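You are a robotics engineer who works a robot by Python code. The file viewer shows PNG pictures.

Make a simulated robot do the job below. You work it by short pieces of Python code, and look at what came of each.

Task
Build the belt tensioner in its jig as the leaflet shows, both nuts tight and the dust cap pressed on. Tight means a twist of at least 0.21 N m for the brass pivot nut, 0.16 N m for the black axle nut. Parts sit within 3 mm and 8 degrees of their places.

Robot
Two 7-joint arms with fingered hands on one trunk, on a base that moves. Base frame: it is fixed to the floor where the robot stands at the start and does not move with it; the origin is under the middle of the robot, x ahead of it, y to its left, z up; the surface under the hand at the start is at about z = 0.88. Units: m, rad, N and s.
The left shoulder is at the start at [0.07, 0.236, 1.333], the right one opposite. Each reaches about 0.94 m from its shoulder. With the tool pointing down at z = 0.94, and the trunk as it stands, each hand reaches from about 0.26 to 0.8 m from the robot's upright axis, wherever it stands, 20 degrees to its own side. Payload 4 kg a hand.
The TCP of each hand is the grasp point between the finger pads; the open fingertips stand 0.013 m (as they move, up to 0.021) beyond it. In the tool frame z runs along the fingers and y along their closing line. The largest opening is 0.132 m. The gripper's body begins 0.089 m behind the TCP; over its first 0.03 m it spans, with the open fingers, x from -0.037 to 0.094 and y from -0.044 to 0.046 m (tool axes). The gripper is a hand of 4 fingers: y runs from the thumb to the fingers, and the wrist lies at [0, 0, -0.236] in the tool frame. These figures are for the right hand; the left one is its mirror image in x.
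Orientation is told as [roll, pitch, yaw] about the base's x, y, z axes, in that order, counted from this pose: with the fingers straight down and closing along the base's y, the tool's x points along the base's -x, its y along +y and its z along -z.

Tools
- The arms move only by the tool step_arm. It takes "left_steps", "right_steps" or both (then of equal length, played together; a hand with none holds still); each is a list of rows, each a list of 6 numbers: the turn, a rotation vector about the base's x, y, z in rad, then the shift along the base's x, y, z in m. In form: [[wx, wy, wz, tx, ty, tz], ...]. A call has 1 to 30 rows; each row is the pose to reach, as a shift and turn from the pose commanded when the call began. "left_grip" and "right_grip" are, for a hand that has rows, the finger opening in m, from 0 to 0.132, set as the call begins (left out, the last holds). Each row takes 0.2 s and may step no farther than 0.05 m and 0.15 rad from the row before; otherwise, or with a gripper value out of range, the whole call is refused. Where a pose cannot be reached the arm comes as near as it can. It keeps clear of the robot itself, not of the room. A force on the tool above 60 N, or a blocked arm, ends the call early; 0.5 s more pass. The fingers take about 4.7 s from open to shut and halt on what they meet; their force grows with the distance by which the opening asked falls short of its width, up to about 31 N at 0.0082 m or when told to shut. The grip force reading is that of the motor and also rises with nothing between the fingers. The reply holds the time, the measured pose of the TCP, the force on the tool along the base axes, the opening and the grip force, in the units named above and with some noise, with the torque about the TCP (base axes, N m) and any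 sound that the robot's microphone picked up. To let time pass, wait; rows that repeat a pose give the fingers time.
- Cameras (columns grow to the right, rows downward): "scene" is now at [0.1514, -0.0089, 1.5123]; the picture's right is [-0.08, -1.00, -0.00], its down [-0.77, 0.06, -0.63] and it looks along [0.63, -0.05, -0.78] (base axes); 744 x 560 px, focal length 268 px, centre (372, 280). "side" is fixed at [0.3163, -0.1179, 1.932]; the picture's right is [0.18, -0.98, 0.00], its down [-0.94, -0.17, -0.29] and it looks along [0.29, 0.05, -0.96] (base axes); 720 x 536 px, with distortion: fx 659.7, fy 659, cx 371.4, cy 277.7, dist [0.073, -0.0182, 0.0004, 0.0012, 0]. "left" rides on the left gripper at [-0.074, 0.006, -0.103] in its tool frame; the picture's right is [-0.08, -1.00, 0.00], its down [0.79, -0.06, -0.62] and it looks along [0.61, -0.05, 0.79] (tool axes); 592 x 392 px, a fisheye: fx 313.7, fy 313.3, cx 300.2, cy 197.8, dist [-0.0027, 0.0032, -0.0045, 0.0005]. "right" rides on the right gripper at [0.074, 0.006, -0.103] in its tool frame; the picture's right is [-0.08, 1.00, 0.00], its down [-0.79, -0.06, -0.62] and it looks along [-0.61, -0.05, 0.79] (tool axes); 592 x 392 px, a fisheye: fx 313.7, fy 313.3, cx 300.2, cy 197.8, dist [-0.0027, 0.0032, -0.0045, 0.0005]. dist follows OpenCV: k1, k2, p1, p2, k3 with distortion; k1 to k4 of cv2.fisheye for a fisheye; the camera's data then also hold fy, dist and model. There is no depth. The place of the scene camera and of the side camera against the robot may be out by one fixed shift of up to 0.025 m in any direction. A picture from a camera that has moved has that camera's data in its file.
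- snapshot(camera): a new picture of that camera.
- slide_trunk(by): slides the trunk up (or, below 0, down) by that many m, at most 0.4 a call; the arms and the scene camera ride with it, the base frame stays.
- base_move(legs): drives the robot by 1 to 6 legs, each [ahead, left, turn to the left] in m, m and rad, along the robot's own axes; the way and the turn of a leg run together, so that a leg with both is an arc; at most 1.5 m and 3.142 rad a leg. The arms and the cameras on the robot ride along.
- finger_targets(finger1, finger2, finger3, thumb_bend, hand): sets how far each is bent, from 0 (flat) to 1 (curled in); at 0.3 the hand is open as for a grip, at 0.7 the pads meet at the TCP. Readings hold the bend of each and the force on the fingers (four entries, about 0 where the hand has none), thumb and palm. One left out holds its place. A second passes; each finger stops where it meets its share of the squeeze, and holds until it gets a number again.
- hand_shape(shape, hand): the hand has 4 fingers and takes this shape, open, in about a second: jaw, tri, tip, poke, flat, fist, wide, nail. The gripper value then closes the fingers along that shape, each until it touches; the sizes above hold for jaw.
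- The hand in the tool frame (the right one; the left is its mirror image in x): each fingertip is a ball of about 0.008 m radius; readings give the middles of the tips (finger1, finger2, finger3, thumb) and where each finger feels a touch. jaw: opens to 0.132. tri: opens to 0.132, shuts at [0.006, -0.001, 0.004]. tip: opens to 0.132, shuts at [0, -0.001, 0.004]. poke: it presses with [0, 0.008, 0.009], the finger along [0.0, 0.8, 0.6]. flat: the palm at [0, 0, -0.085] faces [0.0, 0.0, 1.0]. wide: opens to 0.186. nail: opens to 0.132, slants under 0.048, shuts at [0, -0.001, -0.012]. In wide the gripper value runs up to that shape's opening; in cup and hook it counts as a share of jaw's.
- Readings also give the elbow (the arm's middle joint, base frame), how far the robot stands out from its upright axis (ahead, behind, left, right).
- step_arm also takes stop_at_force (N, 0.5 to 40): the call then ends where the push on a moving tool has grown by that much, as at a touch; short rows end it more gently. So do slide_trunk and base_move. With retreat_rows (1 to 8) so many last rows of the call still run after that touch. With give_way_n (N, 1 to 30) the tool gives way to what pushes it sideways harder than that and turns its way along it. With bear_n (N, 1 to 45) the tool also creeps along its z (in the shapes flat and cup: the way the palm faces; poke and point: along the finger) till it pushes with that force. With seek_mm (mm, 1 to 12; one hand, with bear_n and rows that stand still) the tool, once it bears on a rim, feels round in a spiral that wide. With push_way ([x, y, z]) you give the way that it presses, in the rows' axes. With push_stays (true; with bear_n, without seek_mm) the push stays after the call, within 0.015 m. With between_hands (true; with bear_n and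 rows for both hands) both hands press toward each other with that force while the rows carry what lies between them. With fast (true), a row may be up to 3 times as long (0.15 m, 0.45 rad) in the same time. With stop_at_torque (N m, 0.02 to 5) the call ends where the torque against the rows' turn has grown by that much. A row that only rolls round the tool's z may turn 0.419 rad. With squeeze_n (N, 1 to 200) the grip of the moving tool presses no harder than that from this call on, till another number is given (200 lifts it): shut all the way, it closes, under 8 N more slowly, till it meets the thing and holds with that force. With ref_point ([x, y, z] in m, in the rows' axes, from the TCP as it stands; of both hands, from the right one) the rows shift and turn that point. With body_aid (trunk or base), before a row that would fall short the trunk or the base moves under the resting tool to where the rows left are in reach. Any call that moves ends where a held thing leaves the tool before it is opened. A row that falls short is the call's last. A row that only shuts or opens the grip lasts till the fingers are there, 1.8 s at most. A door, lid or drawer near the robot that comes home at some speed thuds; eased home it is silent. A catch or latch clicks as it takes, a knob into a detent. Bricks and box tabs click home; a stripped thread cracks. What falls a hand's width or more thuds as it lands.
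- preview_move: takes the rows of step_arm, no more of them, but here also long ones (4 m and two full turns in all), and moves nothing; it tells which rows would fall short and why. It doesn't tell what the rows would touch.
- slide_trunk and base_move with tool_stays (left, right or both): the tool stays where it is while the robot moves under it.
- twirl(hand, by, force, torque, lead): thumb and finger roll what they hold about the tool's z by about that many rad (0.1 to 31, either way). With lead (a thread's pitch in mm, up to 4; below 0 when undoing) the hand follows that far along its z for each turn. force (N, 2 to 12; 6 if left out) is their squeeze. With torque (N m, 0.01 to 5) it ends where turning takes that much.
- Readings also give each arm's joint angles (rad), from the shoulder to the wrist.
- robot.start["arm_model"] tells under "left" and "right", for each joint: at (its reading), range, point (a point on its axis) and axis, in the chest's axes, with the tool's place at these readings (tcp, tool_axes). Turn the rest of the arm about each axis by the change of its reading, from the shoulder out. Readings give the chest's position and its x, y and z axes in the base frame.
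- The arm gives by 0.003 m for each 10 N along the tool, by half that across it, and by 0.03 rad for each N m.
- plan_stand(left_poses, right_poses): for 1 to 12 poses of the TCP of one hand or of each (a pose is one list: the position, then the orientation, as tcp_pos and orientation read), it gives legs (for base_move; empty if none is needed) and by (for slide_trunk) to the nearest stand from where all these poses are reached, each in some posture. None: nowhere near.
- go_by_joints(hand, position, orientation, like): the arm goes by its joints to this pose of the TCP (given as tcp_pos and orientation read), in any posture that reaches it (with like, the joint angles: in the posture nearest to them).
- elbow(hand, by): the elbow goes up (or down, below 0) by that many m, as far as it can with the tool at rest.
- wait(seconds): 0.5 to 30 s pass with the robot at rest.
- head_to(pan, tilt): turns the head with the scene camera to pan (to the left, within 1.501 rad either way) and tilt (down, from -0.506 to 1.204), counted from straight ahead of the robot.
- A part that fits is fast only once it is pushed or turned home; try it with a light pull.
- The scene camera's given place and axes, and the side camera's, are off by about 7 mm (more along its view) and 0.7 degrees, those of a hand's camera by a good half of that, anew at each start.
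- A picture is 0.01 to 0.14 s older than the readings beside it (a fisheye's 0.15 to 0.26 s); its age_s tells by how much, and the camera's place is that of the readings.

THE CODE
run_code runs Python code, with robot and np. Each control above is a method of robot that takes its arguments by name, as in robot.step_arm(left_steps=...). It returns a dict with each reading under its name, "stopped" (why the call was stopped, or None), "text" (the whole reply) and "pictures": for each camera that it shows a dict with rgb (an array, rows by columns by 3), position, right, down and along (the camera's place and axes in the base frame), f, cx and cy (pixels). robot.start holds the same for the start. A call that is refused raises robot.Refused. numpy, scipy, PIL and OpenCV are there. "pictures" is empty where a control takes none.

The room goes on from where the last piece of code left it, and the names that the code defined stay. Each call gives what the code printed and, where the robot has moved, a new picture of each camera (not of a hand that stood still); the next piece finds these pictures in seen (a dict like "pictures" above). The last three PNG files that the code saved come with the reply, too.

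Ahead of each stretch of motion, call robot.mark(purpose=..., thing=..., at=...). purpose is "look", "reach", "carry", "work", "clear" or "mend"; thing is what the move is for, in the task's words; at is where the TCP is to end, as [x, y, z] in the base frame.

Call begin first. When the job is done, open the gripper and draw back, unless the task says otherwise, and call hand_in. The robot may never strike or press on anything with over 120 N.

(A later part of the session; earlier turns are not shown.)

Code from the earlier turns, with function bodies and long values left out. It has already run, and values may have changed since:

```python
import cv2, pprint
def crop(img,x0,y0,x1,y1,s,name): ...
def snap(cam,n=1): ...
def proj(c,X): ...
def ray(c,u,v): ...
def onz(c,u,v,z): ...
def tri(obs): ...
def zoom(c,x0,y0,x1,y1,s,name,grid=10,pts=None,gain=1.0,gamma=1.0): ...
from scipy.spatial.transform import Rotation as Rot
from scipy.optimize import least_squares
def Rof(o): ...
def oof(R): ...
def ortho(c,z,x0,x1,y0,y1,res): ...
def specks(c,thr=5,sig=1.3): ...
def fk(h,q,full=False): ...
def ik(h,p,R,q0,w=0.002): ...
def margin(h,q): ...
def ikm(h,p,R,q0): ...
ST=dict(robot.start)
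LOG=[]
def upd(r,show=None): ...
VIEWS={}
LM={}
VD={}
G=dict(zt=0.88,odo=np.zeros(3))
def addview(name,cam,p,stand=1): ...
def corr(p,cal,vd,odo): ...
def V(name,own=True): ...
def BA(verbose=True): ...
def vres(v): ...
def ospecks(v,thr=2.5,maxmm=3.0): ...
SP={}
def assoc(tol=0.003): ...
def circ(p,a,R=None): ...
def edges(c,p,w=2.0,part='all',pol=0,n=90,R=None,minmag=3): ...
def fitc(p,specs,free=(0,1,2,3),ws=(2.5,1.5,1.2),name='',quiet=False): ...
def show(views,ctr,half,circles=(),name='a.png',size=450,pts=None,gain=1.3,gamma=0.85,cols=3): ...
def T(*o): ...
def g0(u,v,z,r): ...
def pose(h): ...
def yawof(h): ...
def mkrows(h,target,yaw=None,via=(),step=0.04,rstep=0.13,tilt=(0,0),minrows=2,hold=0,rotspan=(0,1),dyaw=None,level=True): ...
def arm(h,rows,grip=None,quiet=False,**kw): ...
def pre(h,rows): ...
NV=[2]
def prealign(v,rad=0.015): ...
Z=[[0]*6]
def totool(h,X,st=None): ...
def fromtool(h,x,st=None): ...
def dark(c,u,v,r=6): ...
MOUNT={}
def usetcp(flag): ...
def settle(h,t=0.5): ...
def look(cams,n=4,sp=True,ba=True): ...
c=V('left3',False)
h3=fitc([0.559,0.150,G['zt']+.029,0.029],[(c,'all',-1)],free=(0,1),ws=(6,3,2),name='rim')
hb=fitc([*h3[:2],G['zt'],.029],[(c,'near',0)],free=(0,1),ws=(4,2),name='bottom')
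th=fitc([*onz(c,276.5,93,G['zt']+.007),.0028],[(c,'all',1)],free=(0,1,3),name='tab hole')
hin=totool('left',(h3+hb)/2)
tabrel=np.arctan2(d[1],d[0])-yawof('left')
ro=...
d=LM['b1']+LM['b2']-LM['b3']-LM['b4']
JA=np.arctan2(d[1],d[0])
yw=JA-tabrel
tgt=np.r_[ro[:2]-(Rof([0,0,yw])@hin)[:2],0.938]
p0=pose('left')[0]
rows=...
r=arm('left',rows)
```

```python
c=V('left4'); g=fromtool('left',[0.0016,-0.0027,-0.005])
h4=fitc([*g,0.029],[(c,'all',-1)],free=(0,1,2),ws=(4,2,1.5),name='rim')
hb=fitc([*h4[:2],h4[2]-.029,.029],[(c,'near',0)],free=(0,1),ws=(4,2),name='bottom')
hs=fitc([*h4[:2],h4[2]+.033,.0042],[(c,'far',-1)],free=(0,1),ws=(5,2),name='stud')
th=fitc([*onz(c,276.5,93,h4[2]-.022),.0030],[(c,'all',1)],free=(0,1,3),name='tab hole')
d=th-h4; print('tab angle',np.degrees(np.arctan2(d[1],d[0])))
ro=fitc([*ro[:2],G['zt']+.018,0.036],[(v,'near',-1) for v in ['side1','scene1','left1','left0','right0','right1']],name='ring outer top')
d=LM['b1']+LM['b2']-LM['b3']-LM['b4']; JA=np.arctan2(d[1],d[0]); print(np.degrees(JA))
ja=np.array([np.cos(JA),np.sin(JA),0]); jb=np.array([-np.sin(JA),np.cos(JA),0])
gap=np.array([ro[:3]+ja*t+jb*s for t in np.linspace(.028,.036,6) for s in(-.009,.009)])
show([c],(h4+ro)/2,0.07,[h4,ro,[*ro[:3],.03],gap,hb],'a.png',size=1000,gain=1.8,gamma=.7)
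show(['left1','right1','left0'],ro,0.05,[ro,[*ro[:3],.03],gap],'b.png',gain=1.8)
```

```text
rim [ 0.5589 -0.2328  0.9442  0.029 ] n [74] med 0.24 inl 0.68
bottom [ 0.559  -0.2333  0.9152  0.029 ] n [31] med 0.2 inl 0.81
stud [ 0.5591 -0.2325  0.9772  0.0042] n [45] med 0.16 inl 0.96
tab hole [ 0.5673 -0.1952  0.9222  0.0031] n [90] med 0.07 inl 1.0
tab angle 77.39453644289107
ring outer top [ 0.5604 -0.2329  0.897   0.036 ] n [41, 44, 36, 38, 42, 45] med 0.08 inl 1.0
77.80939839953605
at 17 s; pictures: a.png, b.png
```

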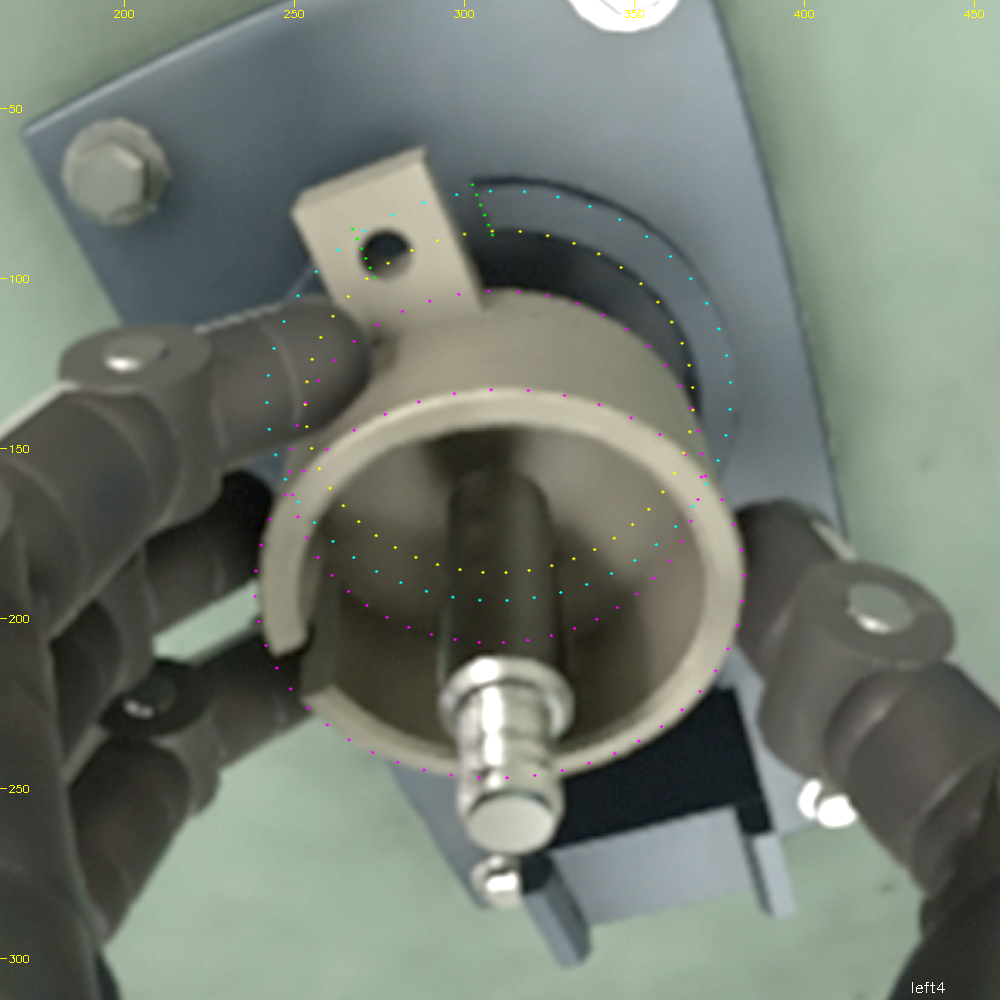

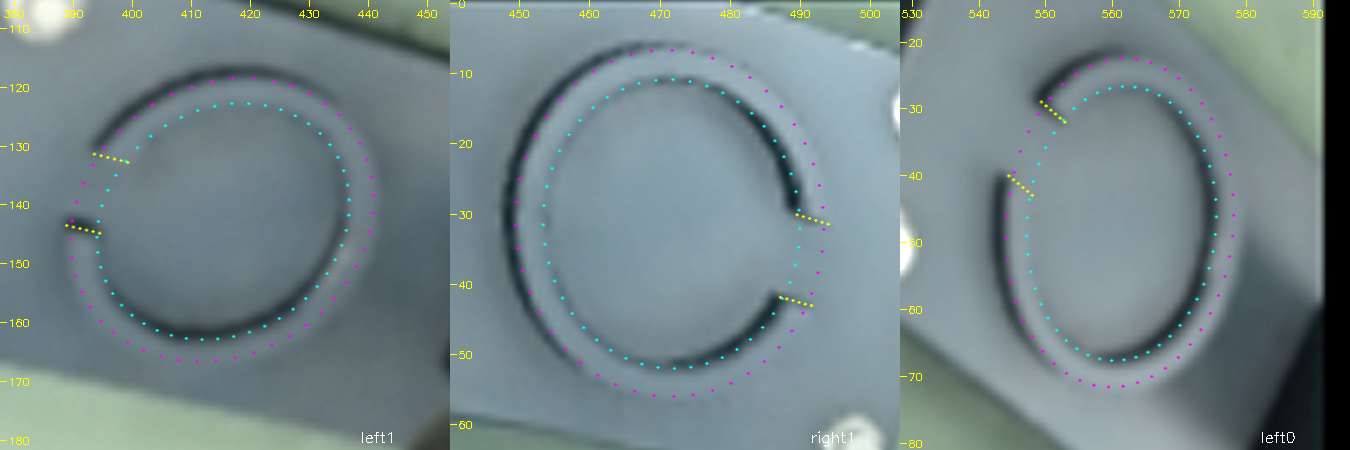

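```python
def levelvec(h):
    o=ST[h+'_orientation']; return Rot.from_matrix(Rof([0,0,o[2]])@Rof(o).T).as_rotvec()
def downrows(dxy,zs,rv=(0,0,0),k=2):
    return [[*(np.array(rv)*min(1,(i+1)/k)),*(np.array(dxy)*min(1,(i+1)/k)),-z] for i,z in enumerate(zs)]
rv=levelvec('left')+[0,0,0.006]
rows=downrows([0.0013,0.0003],[.003,.007,.011,.014,.016,.018,.020,.0215,.023,.024,.025,.026,.027,.028],rv)
r=arm('left',rows,stop_at_force=4)
n=look(['left'],sp=False)
c=V(n[0]); zoom(c,190,20,440,300,4,'a.png',gain=1.8,gamma=.7,grid=50)
```

```text
time_s: 20.2 | left_tcp_pos: [0.5612, -0.2305, 0.9159] | left_orientation: [0.004, 0.002, 0.927] | left_contact_force: [-0.2, 0.9, 0.7] | left_wrist_torque: [0.02, 0.01, -0.02] | left_finger_gap: 0.0466 | left_gripper_force: 12.4 | left_shape: jaw | left_bend: [0.61, 0.55, 0.6, 0.53] | left_finger forces: [4.0, 3.6, 4.3, 0.0, 11.8, 0.1] | left_fingertips: [[-0.0232, 0.0227, 0.0053], [0.0009, 0.0319, 0.0042], [0.023, 0.0246, 0.005], [0.0007, -0.0382, 0.0036]] | left_touch: [[-0.0188, 0.0181, 0.0049], [0.0, 0.0264, 0.005], [0.0195, 0.0194, 0.0053], [-0.0004, -0.0315, 0.0028]] | left_joint angles: [1.648, 0.016, -1.979, 1.868, -1.161, -0.042, -0.3] | left joints allow a turn about the tool's z of: [2.967, -3.316] | robot x, y, heading: [0.1872, -0.1556, -0.089] | chest position: [0.1906, -0.1561, 1.3308] | stopped in row 11 (left hand): the force on the tool changed by as much as was asked; the commanded pose now lies on the row's line, as far along as the tool got
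['left5']
at 20 s; pictures: scene, left, side, a.png
```

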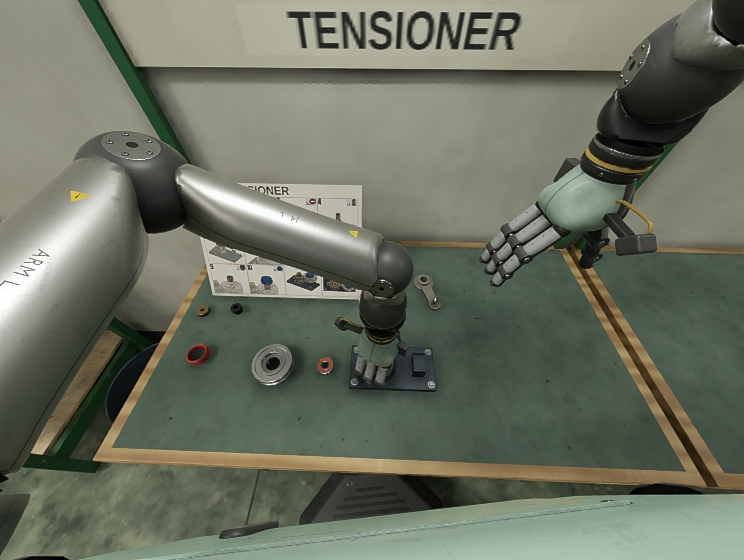

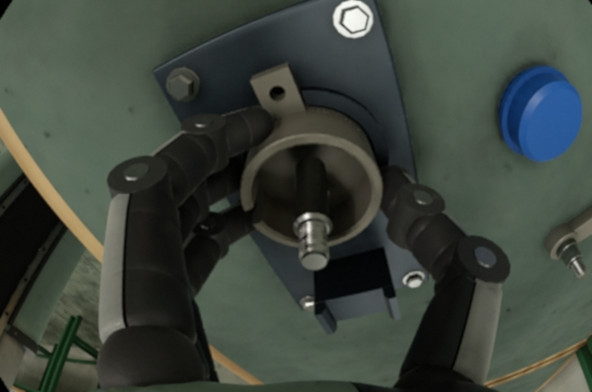

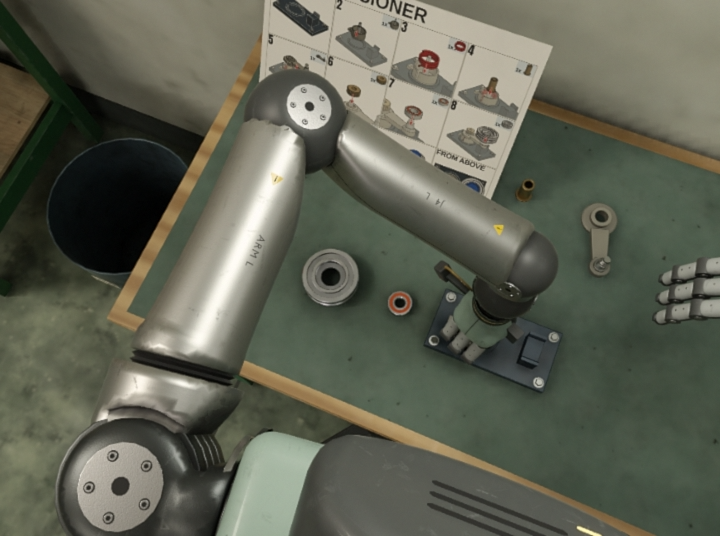

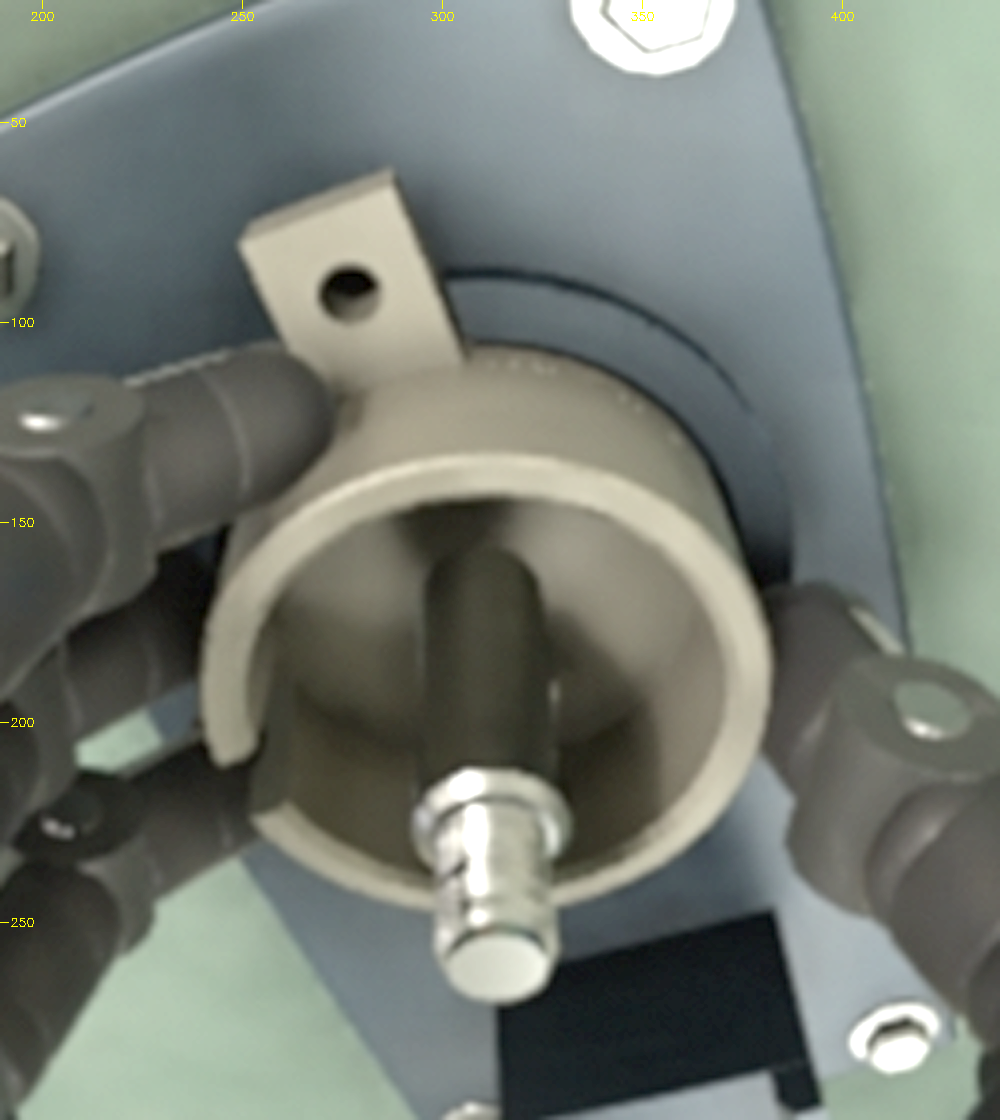

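```python
def redv(v):
    c=dict(V(v)) if isinstance(v,str) else dict(v); g=c['rgb'].astype(np.float32)
    x=np.clip((g[...,0]-g[...,1]+15)*2.0,0,200); c['rgb']=np.repeat(x[...,None],3,2).astype(np.uint8); return c
zt=G['zt']
sp=fitc([0.6665,0.189,zt+.018,.0192],[(v,'far',0) for v in ['side1','scene1','scene0','left1']],name='spring inner')
so=fitc([*sp[:2],zt+.017,.023],[(redv(v),'far',-1) for v in ['side1','scene1','scene0','left1']],free=(0,1,3),name='spring outer top')
sb=fitc([*sp[:2],zt+.003,.023],[(redv(v),'near',-1) for v in ['side1','scene1','scene0','left1','left2']],free=(0,1,3),name='spring outer bottom')
for v,u,w in [('left2',451.3,167.3),('left3',494.5,232.5),('side1',213.3,223.2)]:
    X=onz(V(v),u,w,zt+.002); d=X-sb[:3]; print(v,X,np.degrees(np.arctan2(d[1],d[0])),np.hypot(*d[:2]))
show(['side1','scene1','scene0','left1','left2','left3'],sp,0.04,[so,sb],'a.png')
```

```text
spring inner [0.6671 0.191  0.897  0.0193] n [43, 45, 45, 45] med 0.15 inl 0.92
spring outer top [0.6672 0.1907 0.8958 0.0241] n [44, 45, 45, 45] med 0.14 inl 0.94
spring outer bottom [0.6671 0.1916 0.8818 0.023 ] n [45, 45, 45, 45, 45] med 0.15 inl 0.98
left2 [0.671  0.2235 0.8808] 83.0311413665965 0.03215191768417595
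left3 [0.6726 0.2241 0.8808] 80.40463829719293 0.03302429788831827
side1 [0.6704 0.2243 0.8808] 84.12910966289994 0.03291033421733457
at 20 s; pictures: a.png
```

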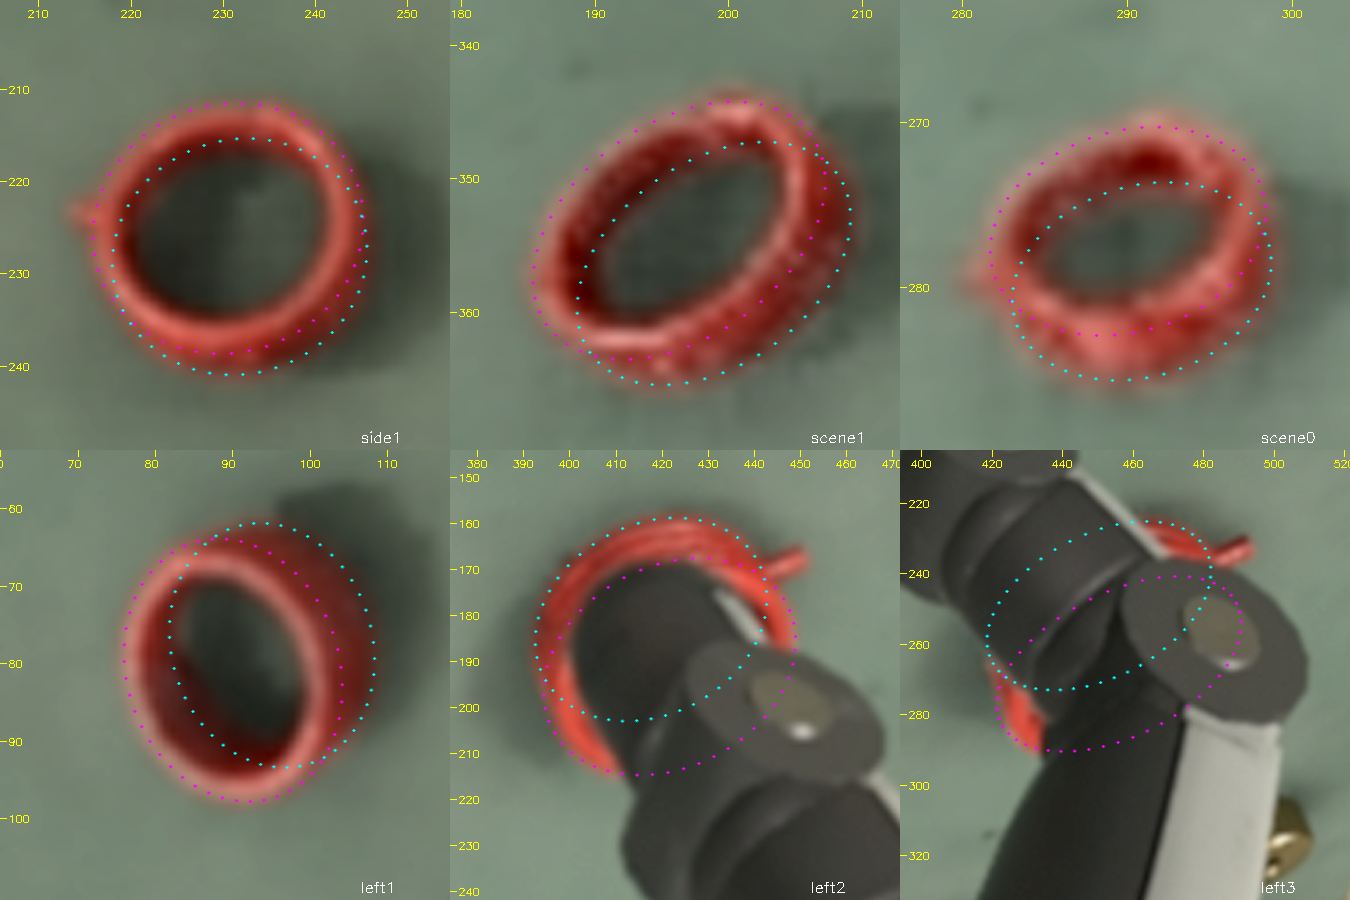

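```python
p0=pose('left')[0]
robot.mark(purpose='clear',thing='the housing',at=[float(p0[0]),float(p0[1]),0.98])
r=arm('left',Z,grip=0.072)
tgt=np.array([0.6672+0.0000,0.191,0.935])
rows=mkrows('left',tgt,np.radians(88),via=[[p0[0],p0[1],0.96],[p0[0],p0[1]+.005,1.01],[tgt[0],tgt[1]-.02,1.0]],rotspan=(0.12,0.9))
robot.mark(purpose='reach',thing='the red spring',at=[0.667,0.191,0.8975])
r=arm('left',rows); settle('left')
n=look(['left','side','scene'])
```

```text
time_s: 21.8 | left_tcp_pos: [0.5612, -0.2305, 0.9159] | left_orientation: [0.004, 0.002, 0.927] | left_contact_force: [0.4, -0.3, 0.0] | left_mean force: [0.07, 0.12, 0.11] | left_wrist_torque: [0.02, 0.03, -0.01] | left_finger_gap: 0.0742 | left_gripper_force: 0.1 | left_shape: jaw | left_bend: [0.48, 0.48, 0.48, 0.47] | left_finger forces: [0.0, 0.0, 0.0, 0.1, 0.0, 0.1] | left_fingertips: [[-0.0227, 0.044, 0.0055], [0.0011, 0.0436, 0.0047], [0.0227, 0.0442, 0.0065], [0.0, -0.0482, 0.0036]] | left_joint angles: [1.648, 0.016, -1.979, 1.868, -1.161, -0.042, -0.3] | left joints allow a turn about the tool's z of: [2.967, -3.316] | robot x, y, heading: [0.1872, -0.1556, -0.089] | chest position: [0.1906, -0.1561, 1.3309]
time_s: 26.0 | left_tcp_pos: [0.6669, 0.1908, 0.9348] | left_orientation: [-0.002, -0.01, 1.527] | left_contact_force: [-0.3, -0.6, 0.1] | left_wrist_torque: [0.01, -0.02, 0.0] | left_finger_gap: 0.0733 | left_gripper_force: 0.1 | left_shape: jaw | left_bend: [0.48, 0.48, 0.48, 0.48] | left_finger forces: [0.1, 0.1, 0.1, 0.1, 0.0, 0.0] | left_fingertips: [[-0.0227, 0.044, 0.0055], [0.0011, 0.0436, 0.0047], [0.0227, 0.0442, 0.0065], [0.0, -0.0465, 0.0045]] | left_joint angles: [1.852, 1.141, -2.211, 1.937, -1.175, -0.035, -0.771] | left joints allow a turn about the tool's z of: [2.269, -3.84] | robot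 x, y, heading: [0.1872, -0.1556, -0.089] | chest position: [0.1915, -0.154, 1.3317]
settle [0.6669, 0.1908, 0.9348] [0.6669, 0.1909, 0.9348] [-0.002, -0.01, 1.527] [-0.002, -0.01, 1.527] F [0.17, -0.08, -0.03] [0.2, 0.2, 0.2]
chi2 192 dof 641 zt 0.8792 +- 0.002 odo [-0.001   0.0007  0.0009] nl 70
  scene [-5.1  5.5  6.8 -3.4  9.9  5.3] +- [1.2 1.3 1.3 0.7 1.4 1.6]
  side [-0.7 -4.9  0.1 -3.9  7.1 16. ] +- [1.5 1.2 1.3 1.3 1.7 2. ]
  left [-1.7  0.2  1.  -1.7 -1.1 -3.1] +- [0.8 1.  1.2 0.3 1.2 1.5]
  right [-3.  -5.7  4.4 -0.8  3.   3. ] +- [1.3 1.3 1.4 0.7 1.4 1.6]
left6 12 rms 0.19 vd [-0.8 -0.1  1.3 -0.   0.7  0.1]
side6 37 rms 0.08 vd [0. 0. 0. 0. 0. 0.]
scene6 44 rms 0.14 vd [-0.   0.4  0.1 -0.1  0.1  0.1]
at 27 s; pictures: scene, left, side
```

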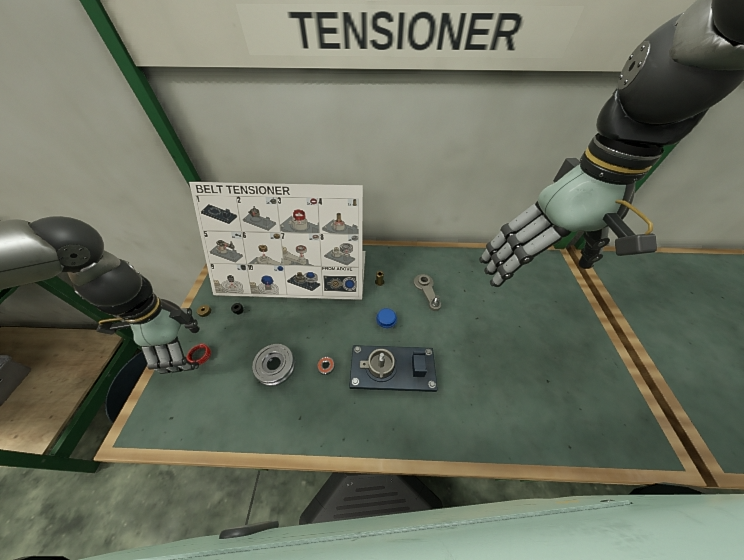

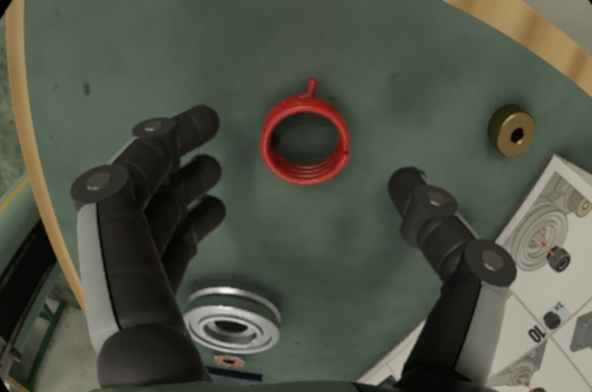

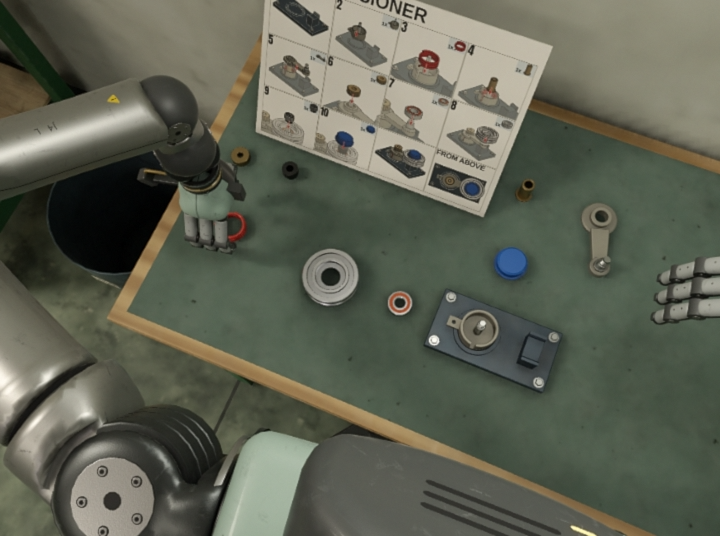

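```python
zt=G['zt']
H=fitc([*ro[:2],zt+.041,.029],[(v,'all',-1) for v in ['side6','scene6']],free=(0,1,3),name='housing in jig')
H2=fitc(H,[(v,'all',-1) for v in ['side6','scene6']],name='free z')
show(['side6','scene6'],H,0.06,[H,[*H[:2],zt+.074,.0042]],'a.png',size=600)
so=fitc([*so[:2],zt+.017,.023],[(redv('left6'),'far',-1)],free=(0,1,3),name='spring outer top')
sb=fitc([*so[:2],zt+.003,.023],[(redv('left6'),'near',-1)],free=(0,1,3),name='spring outer bottom')
show(['left6'],so,0.04,[so,sb],'b.png',size=900)
zoom(V('left6'),480,95,592,392,4,'c.png',grid=20,gain=1.3)
```

```text
housing in jig [ 0.561  -0.233   0.9202  0.029 ] n [88, 88] med 0.11 inl 0.99
free z [ 0.5599 -0.2325  0.9242  0.0289] n [88, 87] med 0.07 inl 0.99
spring outer top [0.6681 0.1894 0.8962 0.0236] n [44] med 0.15 inl 0.95
spring outer bottom [0.6675 0.1891 0.8822 0.0239] n [34] med 0.14 inl 0.79
at 27 s; pictures: a.png, b.png, c.png
```

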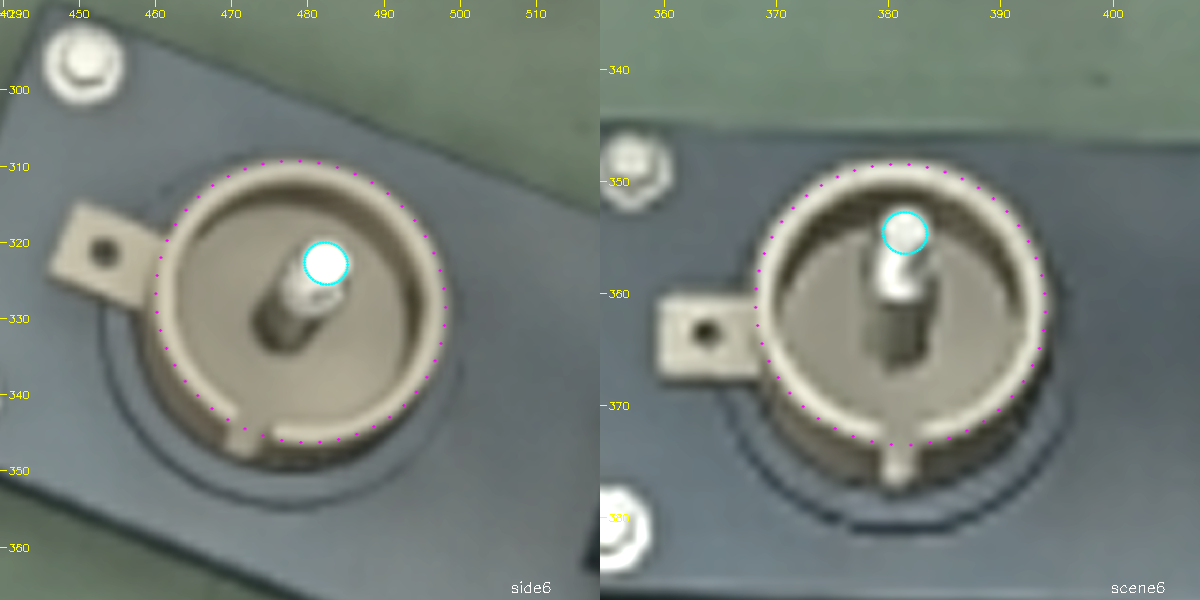

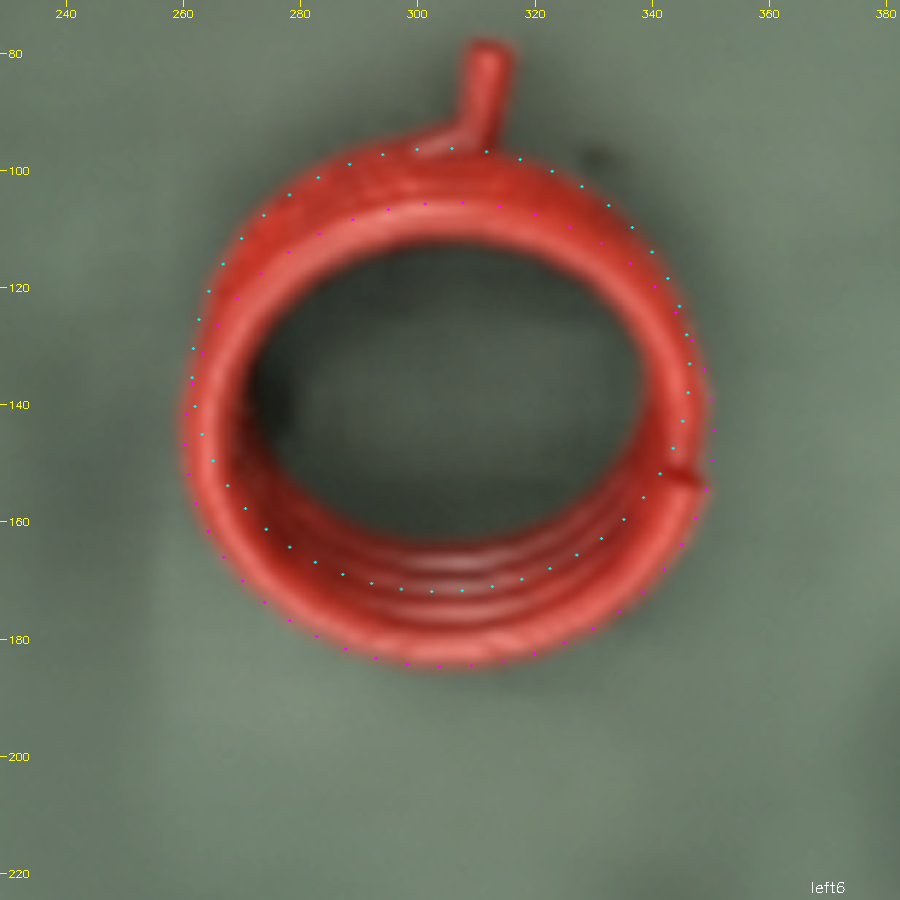

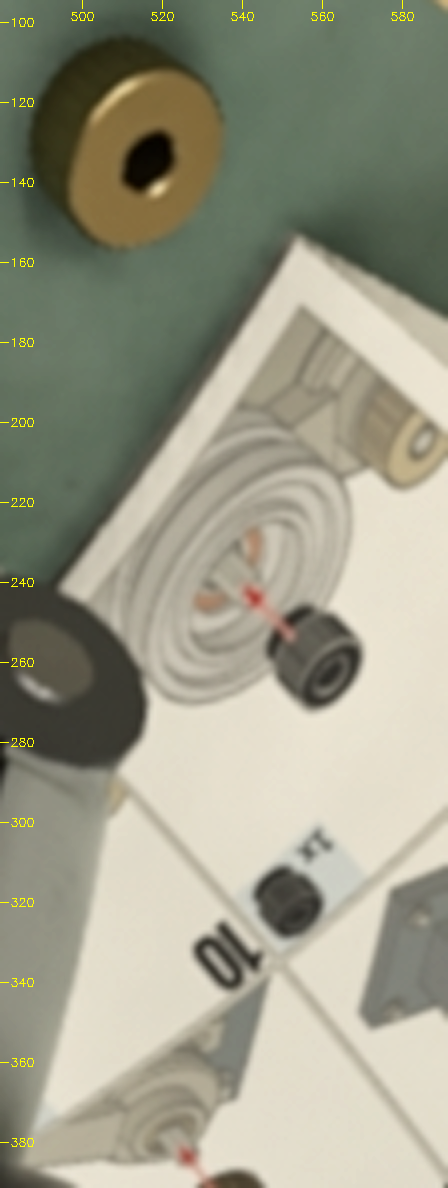

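```python
n=look(['right']); zt=G['zt']
H=fitc(H,[(v,'all',-1) for v in ['side6','scene6',n[0]]],name='housing in jig'); print(H[2]-zt)
show(['side6','scene6',n[0]],H,0.06,[H,[*H[:2],zt+.074,.0042],[*H[:2],zt+.018,.029]],'a.png')
S_=np.array([0.6677,0.1893])-VD['left6'][3:5]
yw=np.radians(87)
tgt=np.r_[S_-(Rof([0,0,yw])@[0.0005,-0.0015,0])[:2],0.8975]
r=arm('left',mkrows('left',tgt,yw,step=0.015))
```

```text
chi2 202 dof 689 zt 0.8791 +- 0.002 odo [-0.0009  0.0007  0.001 ] nl 72
  scene [-5.   5.7  6.9 -3.5 10.   5.2] +- [1.2 1.3 1.3 0.7 1.4 1.6]
  side [-0.4 -4.5 -0.  -4.3  7.3 16. ] +- [1.5 1.2 1.3 1.3 1.7 2. ]
  left [-1.7  0.2  1.  -1.7 -1.1 -3. ] +- [0.8 1.  1.2 0.3 1.2 1.5]
  right [-3.3 -5.8  4.7 -0.8  2.8  2.7] +- [1.2 1.2 1.3 0.7 1.4 1.6]
right7 24 rms 0.12 vd [ 0.3 -0.  -0.4 -0.2  0.1  0.2]
housing in jig [ 0.5604 -0.2327  0.9226  0.0289] n [88, 88, 86] med 0.08 inl 0.98
0.04344670470084522
time_s: 27.8 | left_tcp_pos: [0.6664, 0.1884, 0.8977] | left_orientation: [-0.001, 0.001, 1.529] | left_contact_force: [-0.7, 0.6, 0.0] | left_wrist_torque: [0.01, 0.0, 0.0] | left_finger_gap: 0.0733 | left_gripper_force: 0.0 | left_shape: jaw | left_bend: [0.48, 0.48, 0.48, 0.48] | left_finger forces: [0.1, 0.1, 0.1, 0.1, 0.0, 0.0] | left_fingertips: [[-0.0227, 0.044, 0.0055], [0.0011, 0.0436, 0.0047], [0.0227, 0.0442, 0.0065], [0.0, -0.0465, 0.0045]] | left_joint angles: [1.716, 1.129, -2.15, 1.887, -1.122, -0.079, -0.801] | left joints allow a turn about the tool's z of: [2.269, -3.84] | robot x, y, heading: [0.1872, -0.1556, -0.089] | chest position: [0.192, -0.1534, 1.3284]
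at 28 s; pictures: scene, left, side, a.png
```

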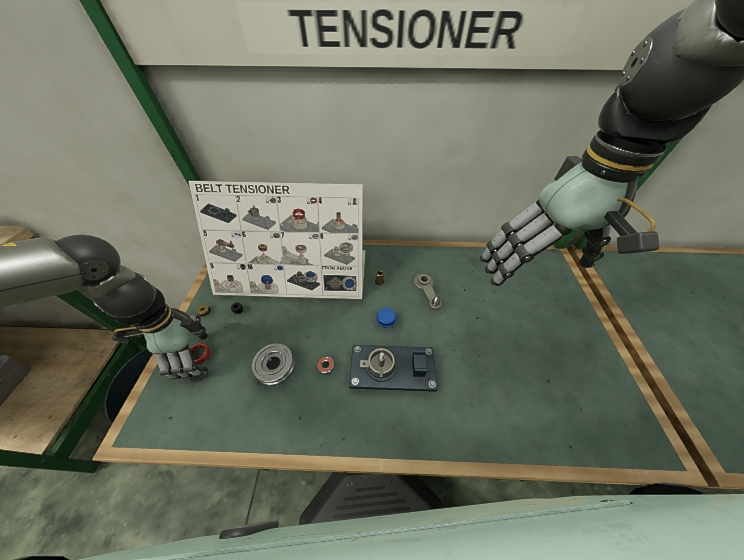

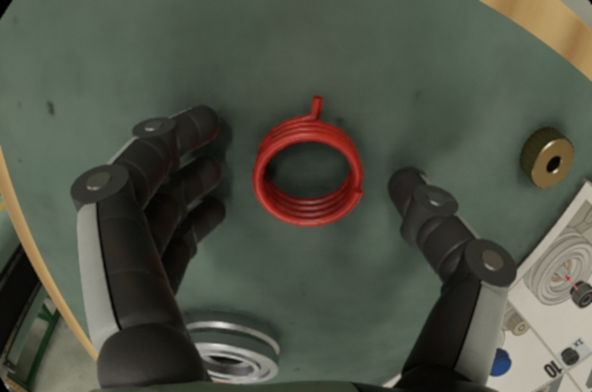

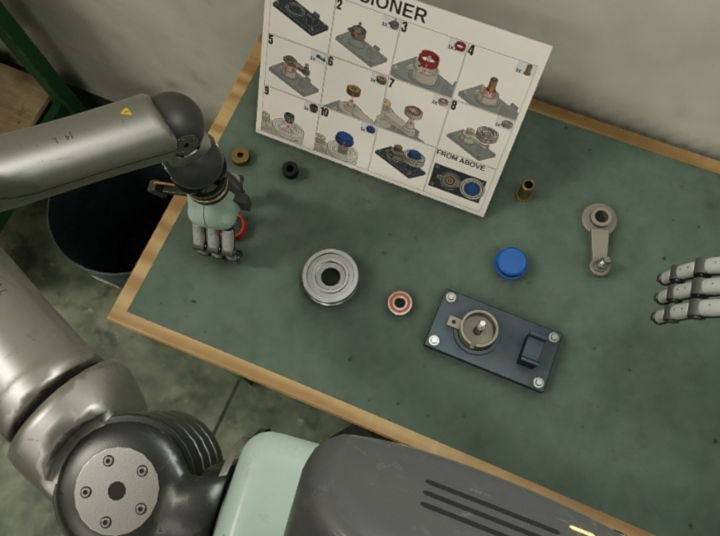

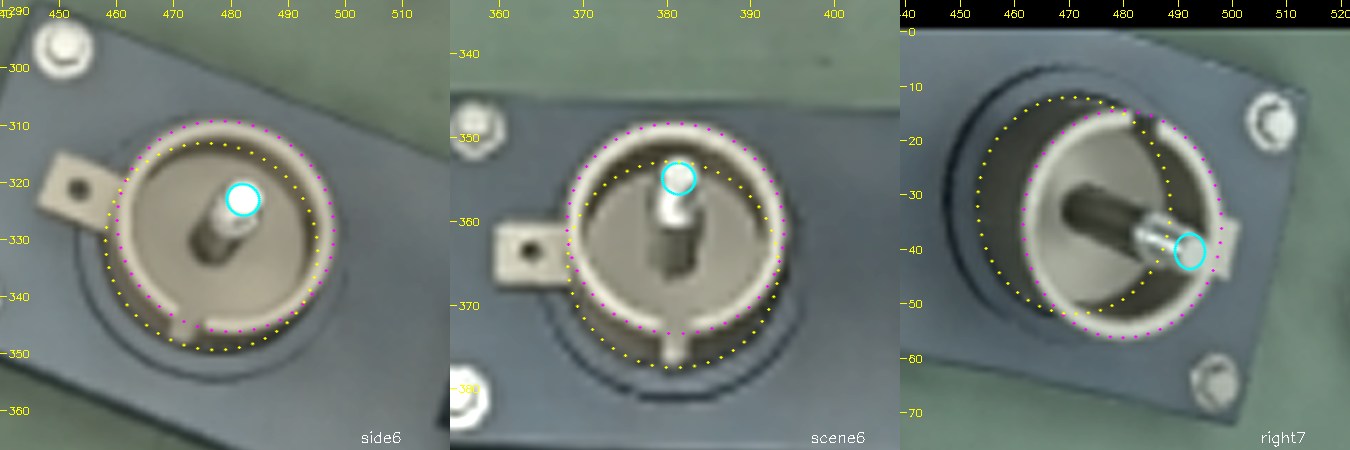

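```python
n=look(['left'],sp=False)
r=arm('left',Z*2,grip=0.0,squeeze_n=8)
n=look(['left'])
zoom(V(n[0]),220,80,400,250,5,'a.png',grid=20,gain=1.3)
```

```text
['left8']
time_s: 30.9 | left_tcp_pos: [0.6664, 0.1888, 0.8976] | left_orientation: [-0.001, -0.001, 1.529] | left_contact_force: [-0.3, 0.2, -0.2] | left_mean force: [0.11, 0.04, 0.04] | left_wrist_torque: [0.01, 0.0, -0.01] | left_finger_gap: 0.0368 | left_gripper_force: 6.7 | left_shape: jaw | left_bend: [0.63, 0.58, 0.65, 0.56] | left_finger forces: [1.9, 1.5, 1.8, 0.1, 5.0, 0.0] | left_fingertips: [[-0.0226, 0.0191, 0.0058], [0.0003, 0.0293, 0.0053], [0.024, 0.0156, 0.0049], [-0.0003, -0.0319, 0.0033]] | left_touch: [[-0.0181, 0.0138, 0.0046], [-0.0019, 0.0215, 0.0058], [0.0185, 0.0132, 0.005], [0.0002, -0.0247, 0.0026]] | left_joint angles: [1.716, 1.131, -2.15, 1.887, -1.122, -0.079, -0.803] | left joints allow a turn about the tool's z of: [2.269, -3.84] | robot x, y, heading: [0.1872, -0.1556, -0.089] | chest position: [0.192, -0.1534, 1.3284]
chi2 205 dof 705 zt 0.879 +- 0.002 odo [-0.0009  0.0007  0.001 ] nl 72
  scene [-5.1  5.8  6.9 -3.5 10.   5.2] +- [1.2 1.3 1.2 0.7 1.4 1.6]
  side [-0.5 -4.4  0.1 -4.5  7.3 15.9] +- [1.4 1.2 1.2 1.2 1.6 2. ]
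  left [-1.8  0.1  1.  -1.7 -1.1 -3.1] +- [0.7 1.  1.1 0.3 1.2 1.5]
  right [-3.3 -5.9  4.7 -0.8  2.8  2.7] +- [1.2 1.2 1.2 0.7 1.4 1.6]
left9 8 rms 0.12 vd [-0.2  0.4  0.  -0.   0.3  0.4]
at 31 s; pictures: scene, left, side, a.png
```

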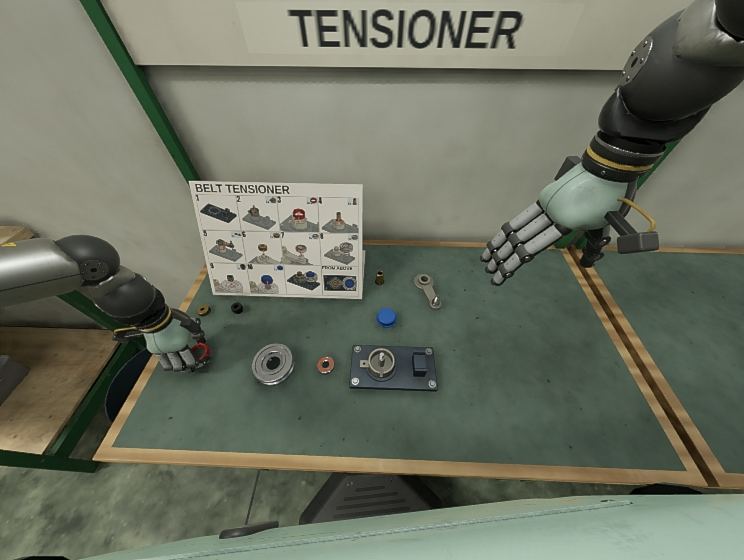

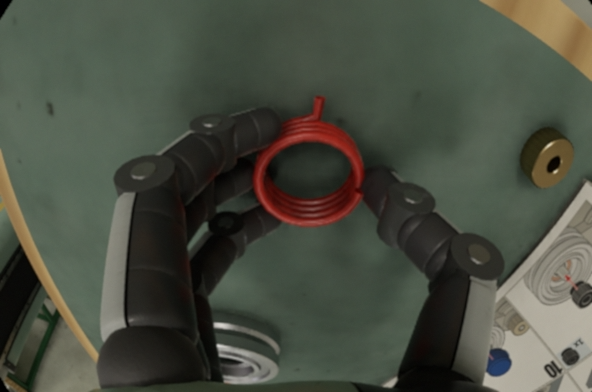

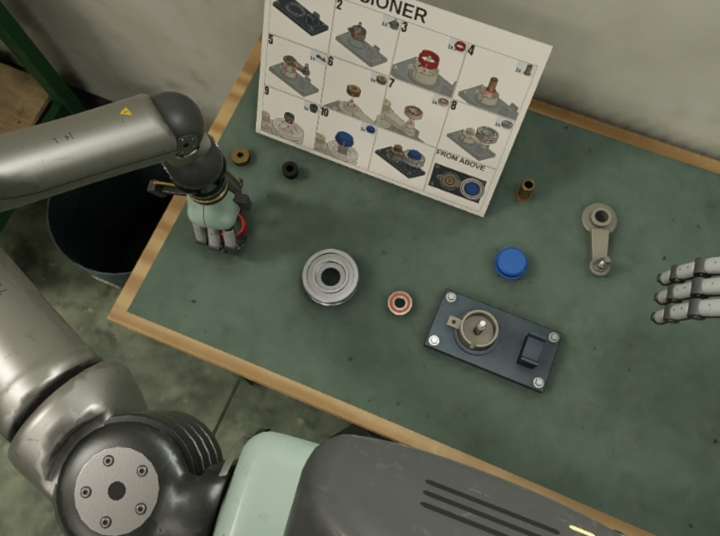

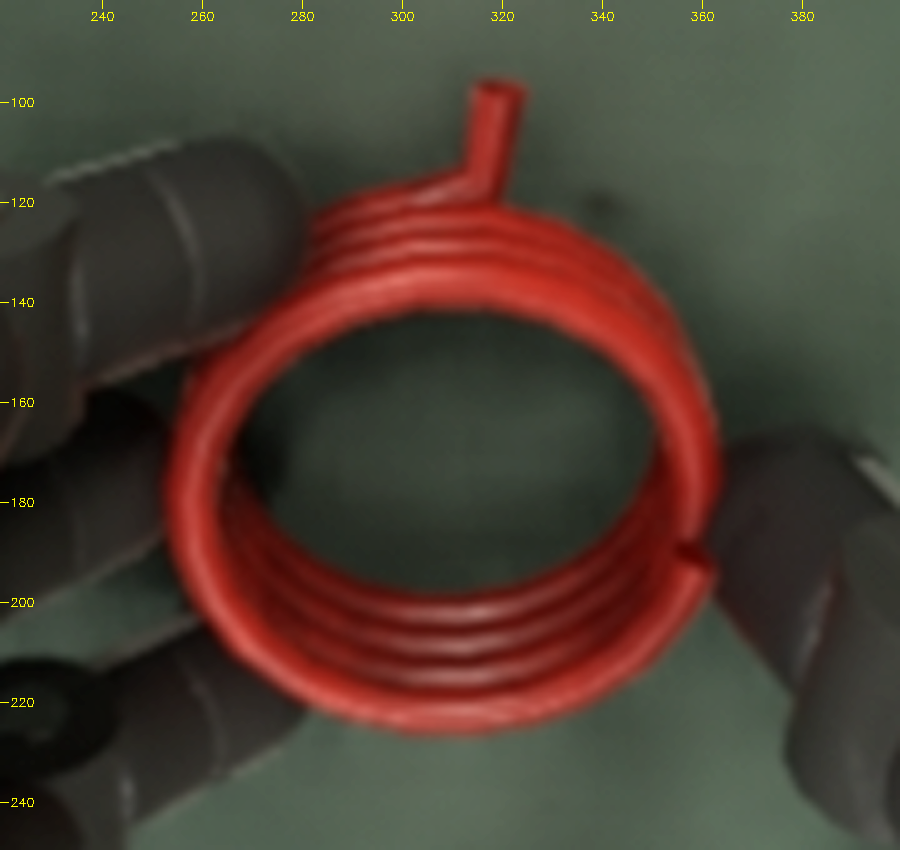

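```python
def helix(p):
    x,y,z,ph,Rm,pit,rw,tx,ty=p
    t=np.linspace(0,3.75,700); a=ph+2*np.pi*t
    C=np.stack([Rm*np.cos(a),Rm*np.sin(a),rw+pit*t],1)
    s=np.linspace(Rm,0.0315,20); C=np.vstack([C,np.stack([s*np.cos(ph),s*np.sin(ph),rw+0*s],1)])
    return C@Rot.from_rotvec([tx,ty,0]).as_matrix().T+[x,y,z]
def redrays(c,ctr,hw=85):
    m=proj(c,ctr[:3])[0].astype(int); x0,y0=m[0]-hw,max(0,m[1]-hw)
    g=cv2.resize(c['rgb'][y0:m[1]+hw,x0:m[0]+hw].astype(np.float32),None,fx=4,fy=4,interpolation=cv2.INTER_CUBIC)
    d=g[...,0]-g[...,1]; k=np.ones((21,21)); hi=cv2.dilate(d,k); lo=cv2.erode(d,k)
    mk=np.where(lo>12,1,(d>(hi*.5+lo*.5))&(hi>25)).astype(np.uint8)
    cs,_=cv2.findContours(mk,cv2.RETR_LIST,cv2.CHAIN_APPROX_NONE)
    uv=np.vstack([k[:,0] for k in cs if len(k)>200])[::10]; uv=(uv+.5)/4-.5+[x0,y0]
    return np.array([ray(c,*q) for q in uv])
def fithelix(p,cs,free):
    p=np.array(p,float); D=[redrays(c,p) for c in cs]; sc=np.array([1e3,1e3,1e3,30,1e3,1e3,1e3,30,30])[free]
    def f(x):
        q=p.copy();q[free]=x/sc; C=helix(q); out=[]
        for c,d in zip(cs,D):
            W=C-c['position']; out.append((np.sqrt(np.maximum(((W*W).sum(1)[None]-(d@W.T)**2).min(1),0))-q[6])*1000)
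        return np.concatenate(out)
    s=least_squares(f,p[free]*sc,loss='cauchy',f_scale=0.8,diff_step=1e-6); s=least_squares(f,s.x,loss='cauchy',f_scale=0.2,diff_step=1e-6); p[free]=s.x/sc
    print('helix',p,'deg',np.degrees(p[3]).round(1),'med',np.median(np.abs(s.fun)).round(3)); return p
zt=G['zt']
p6=fithelix([0.6677,0.1893,zt,np.radians(83),.0213,.0042,.002,0,0],[V('left6')],[0,1,3,4,5,6])
c=V('left9',False)
p9=fithelix(p6,[c],[0,1,3,4,5,6])
sin_=totool('left',p9); srel=p9[3]-yawof('left'); print(sin_,np.degrees(srel))
show([c],p9,0.04,[helix(p9)[::3]],'a.png',size=800)
# slot direction from the earlier close views of the housing
for v,pts in [('left2',[(262.8,130.3),(269,128.3),(268.5,141.3),(274.3,138.7)]),('left3',[(243.8,210),(253,209.5),(252.3,224.5),(260,220.7)])]:
    c=V(v); h=fitc([0.5595,0.150,zt+.0295,0.029],[(c,'all',-1)],free=(0,1),ws=(6,3,2),quiet=True)
    t_=onz(c,*({'left2':(286,56.5),'left3':(276.5,93)}[v]),zt+.007)-h[:3]; ta=np.arctan2(t_[1],t_[0])
    for q in pts:
        d=onz(c,*q,h[2])-h[:3]; a=np.arctan2(d[1],d[0])-ta-np.pi/2; print(v,np.hypot(*d[:2])*np.array([np.cos(a),np.sin(a)]))
```

```text
helix [0.6677 0.1905 0.879  1.4827 0.0212 0.0047 0.0021 0.     0.    ] deg 85.0 med 0.092
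helix [0.668  0.1907 0.879  1.4718 0.0211 0.0047 0.002  0.     0.    ] deg 84.3 med 0.098
[-0.002  -0.0015  0.0186] -3.2747062947281047
left2 [ 0.0289 -0.0036]
left2 [ 0.0247 -0.0035]
left2 [0.0287 0.005 ]
left2 [0.0244 0.0047]
left3 [ 0.0285 -0.004 ]
left3 [ 0.0247 -0.0028]
left3 [0.0288 0.0047]
left3 [0.0247 0.0039]
at 31 s; pictures: a.png
```

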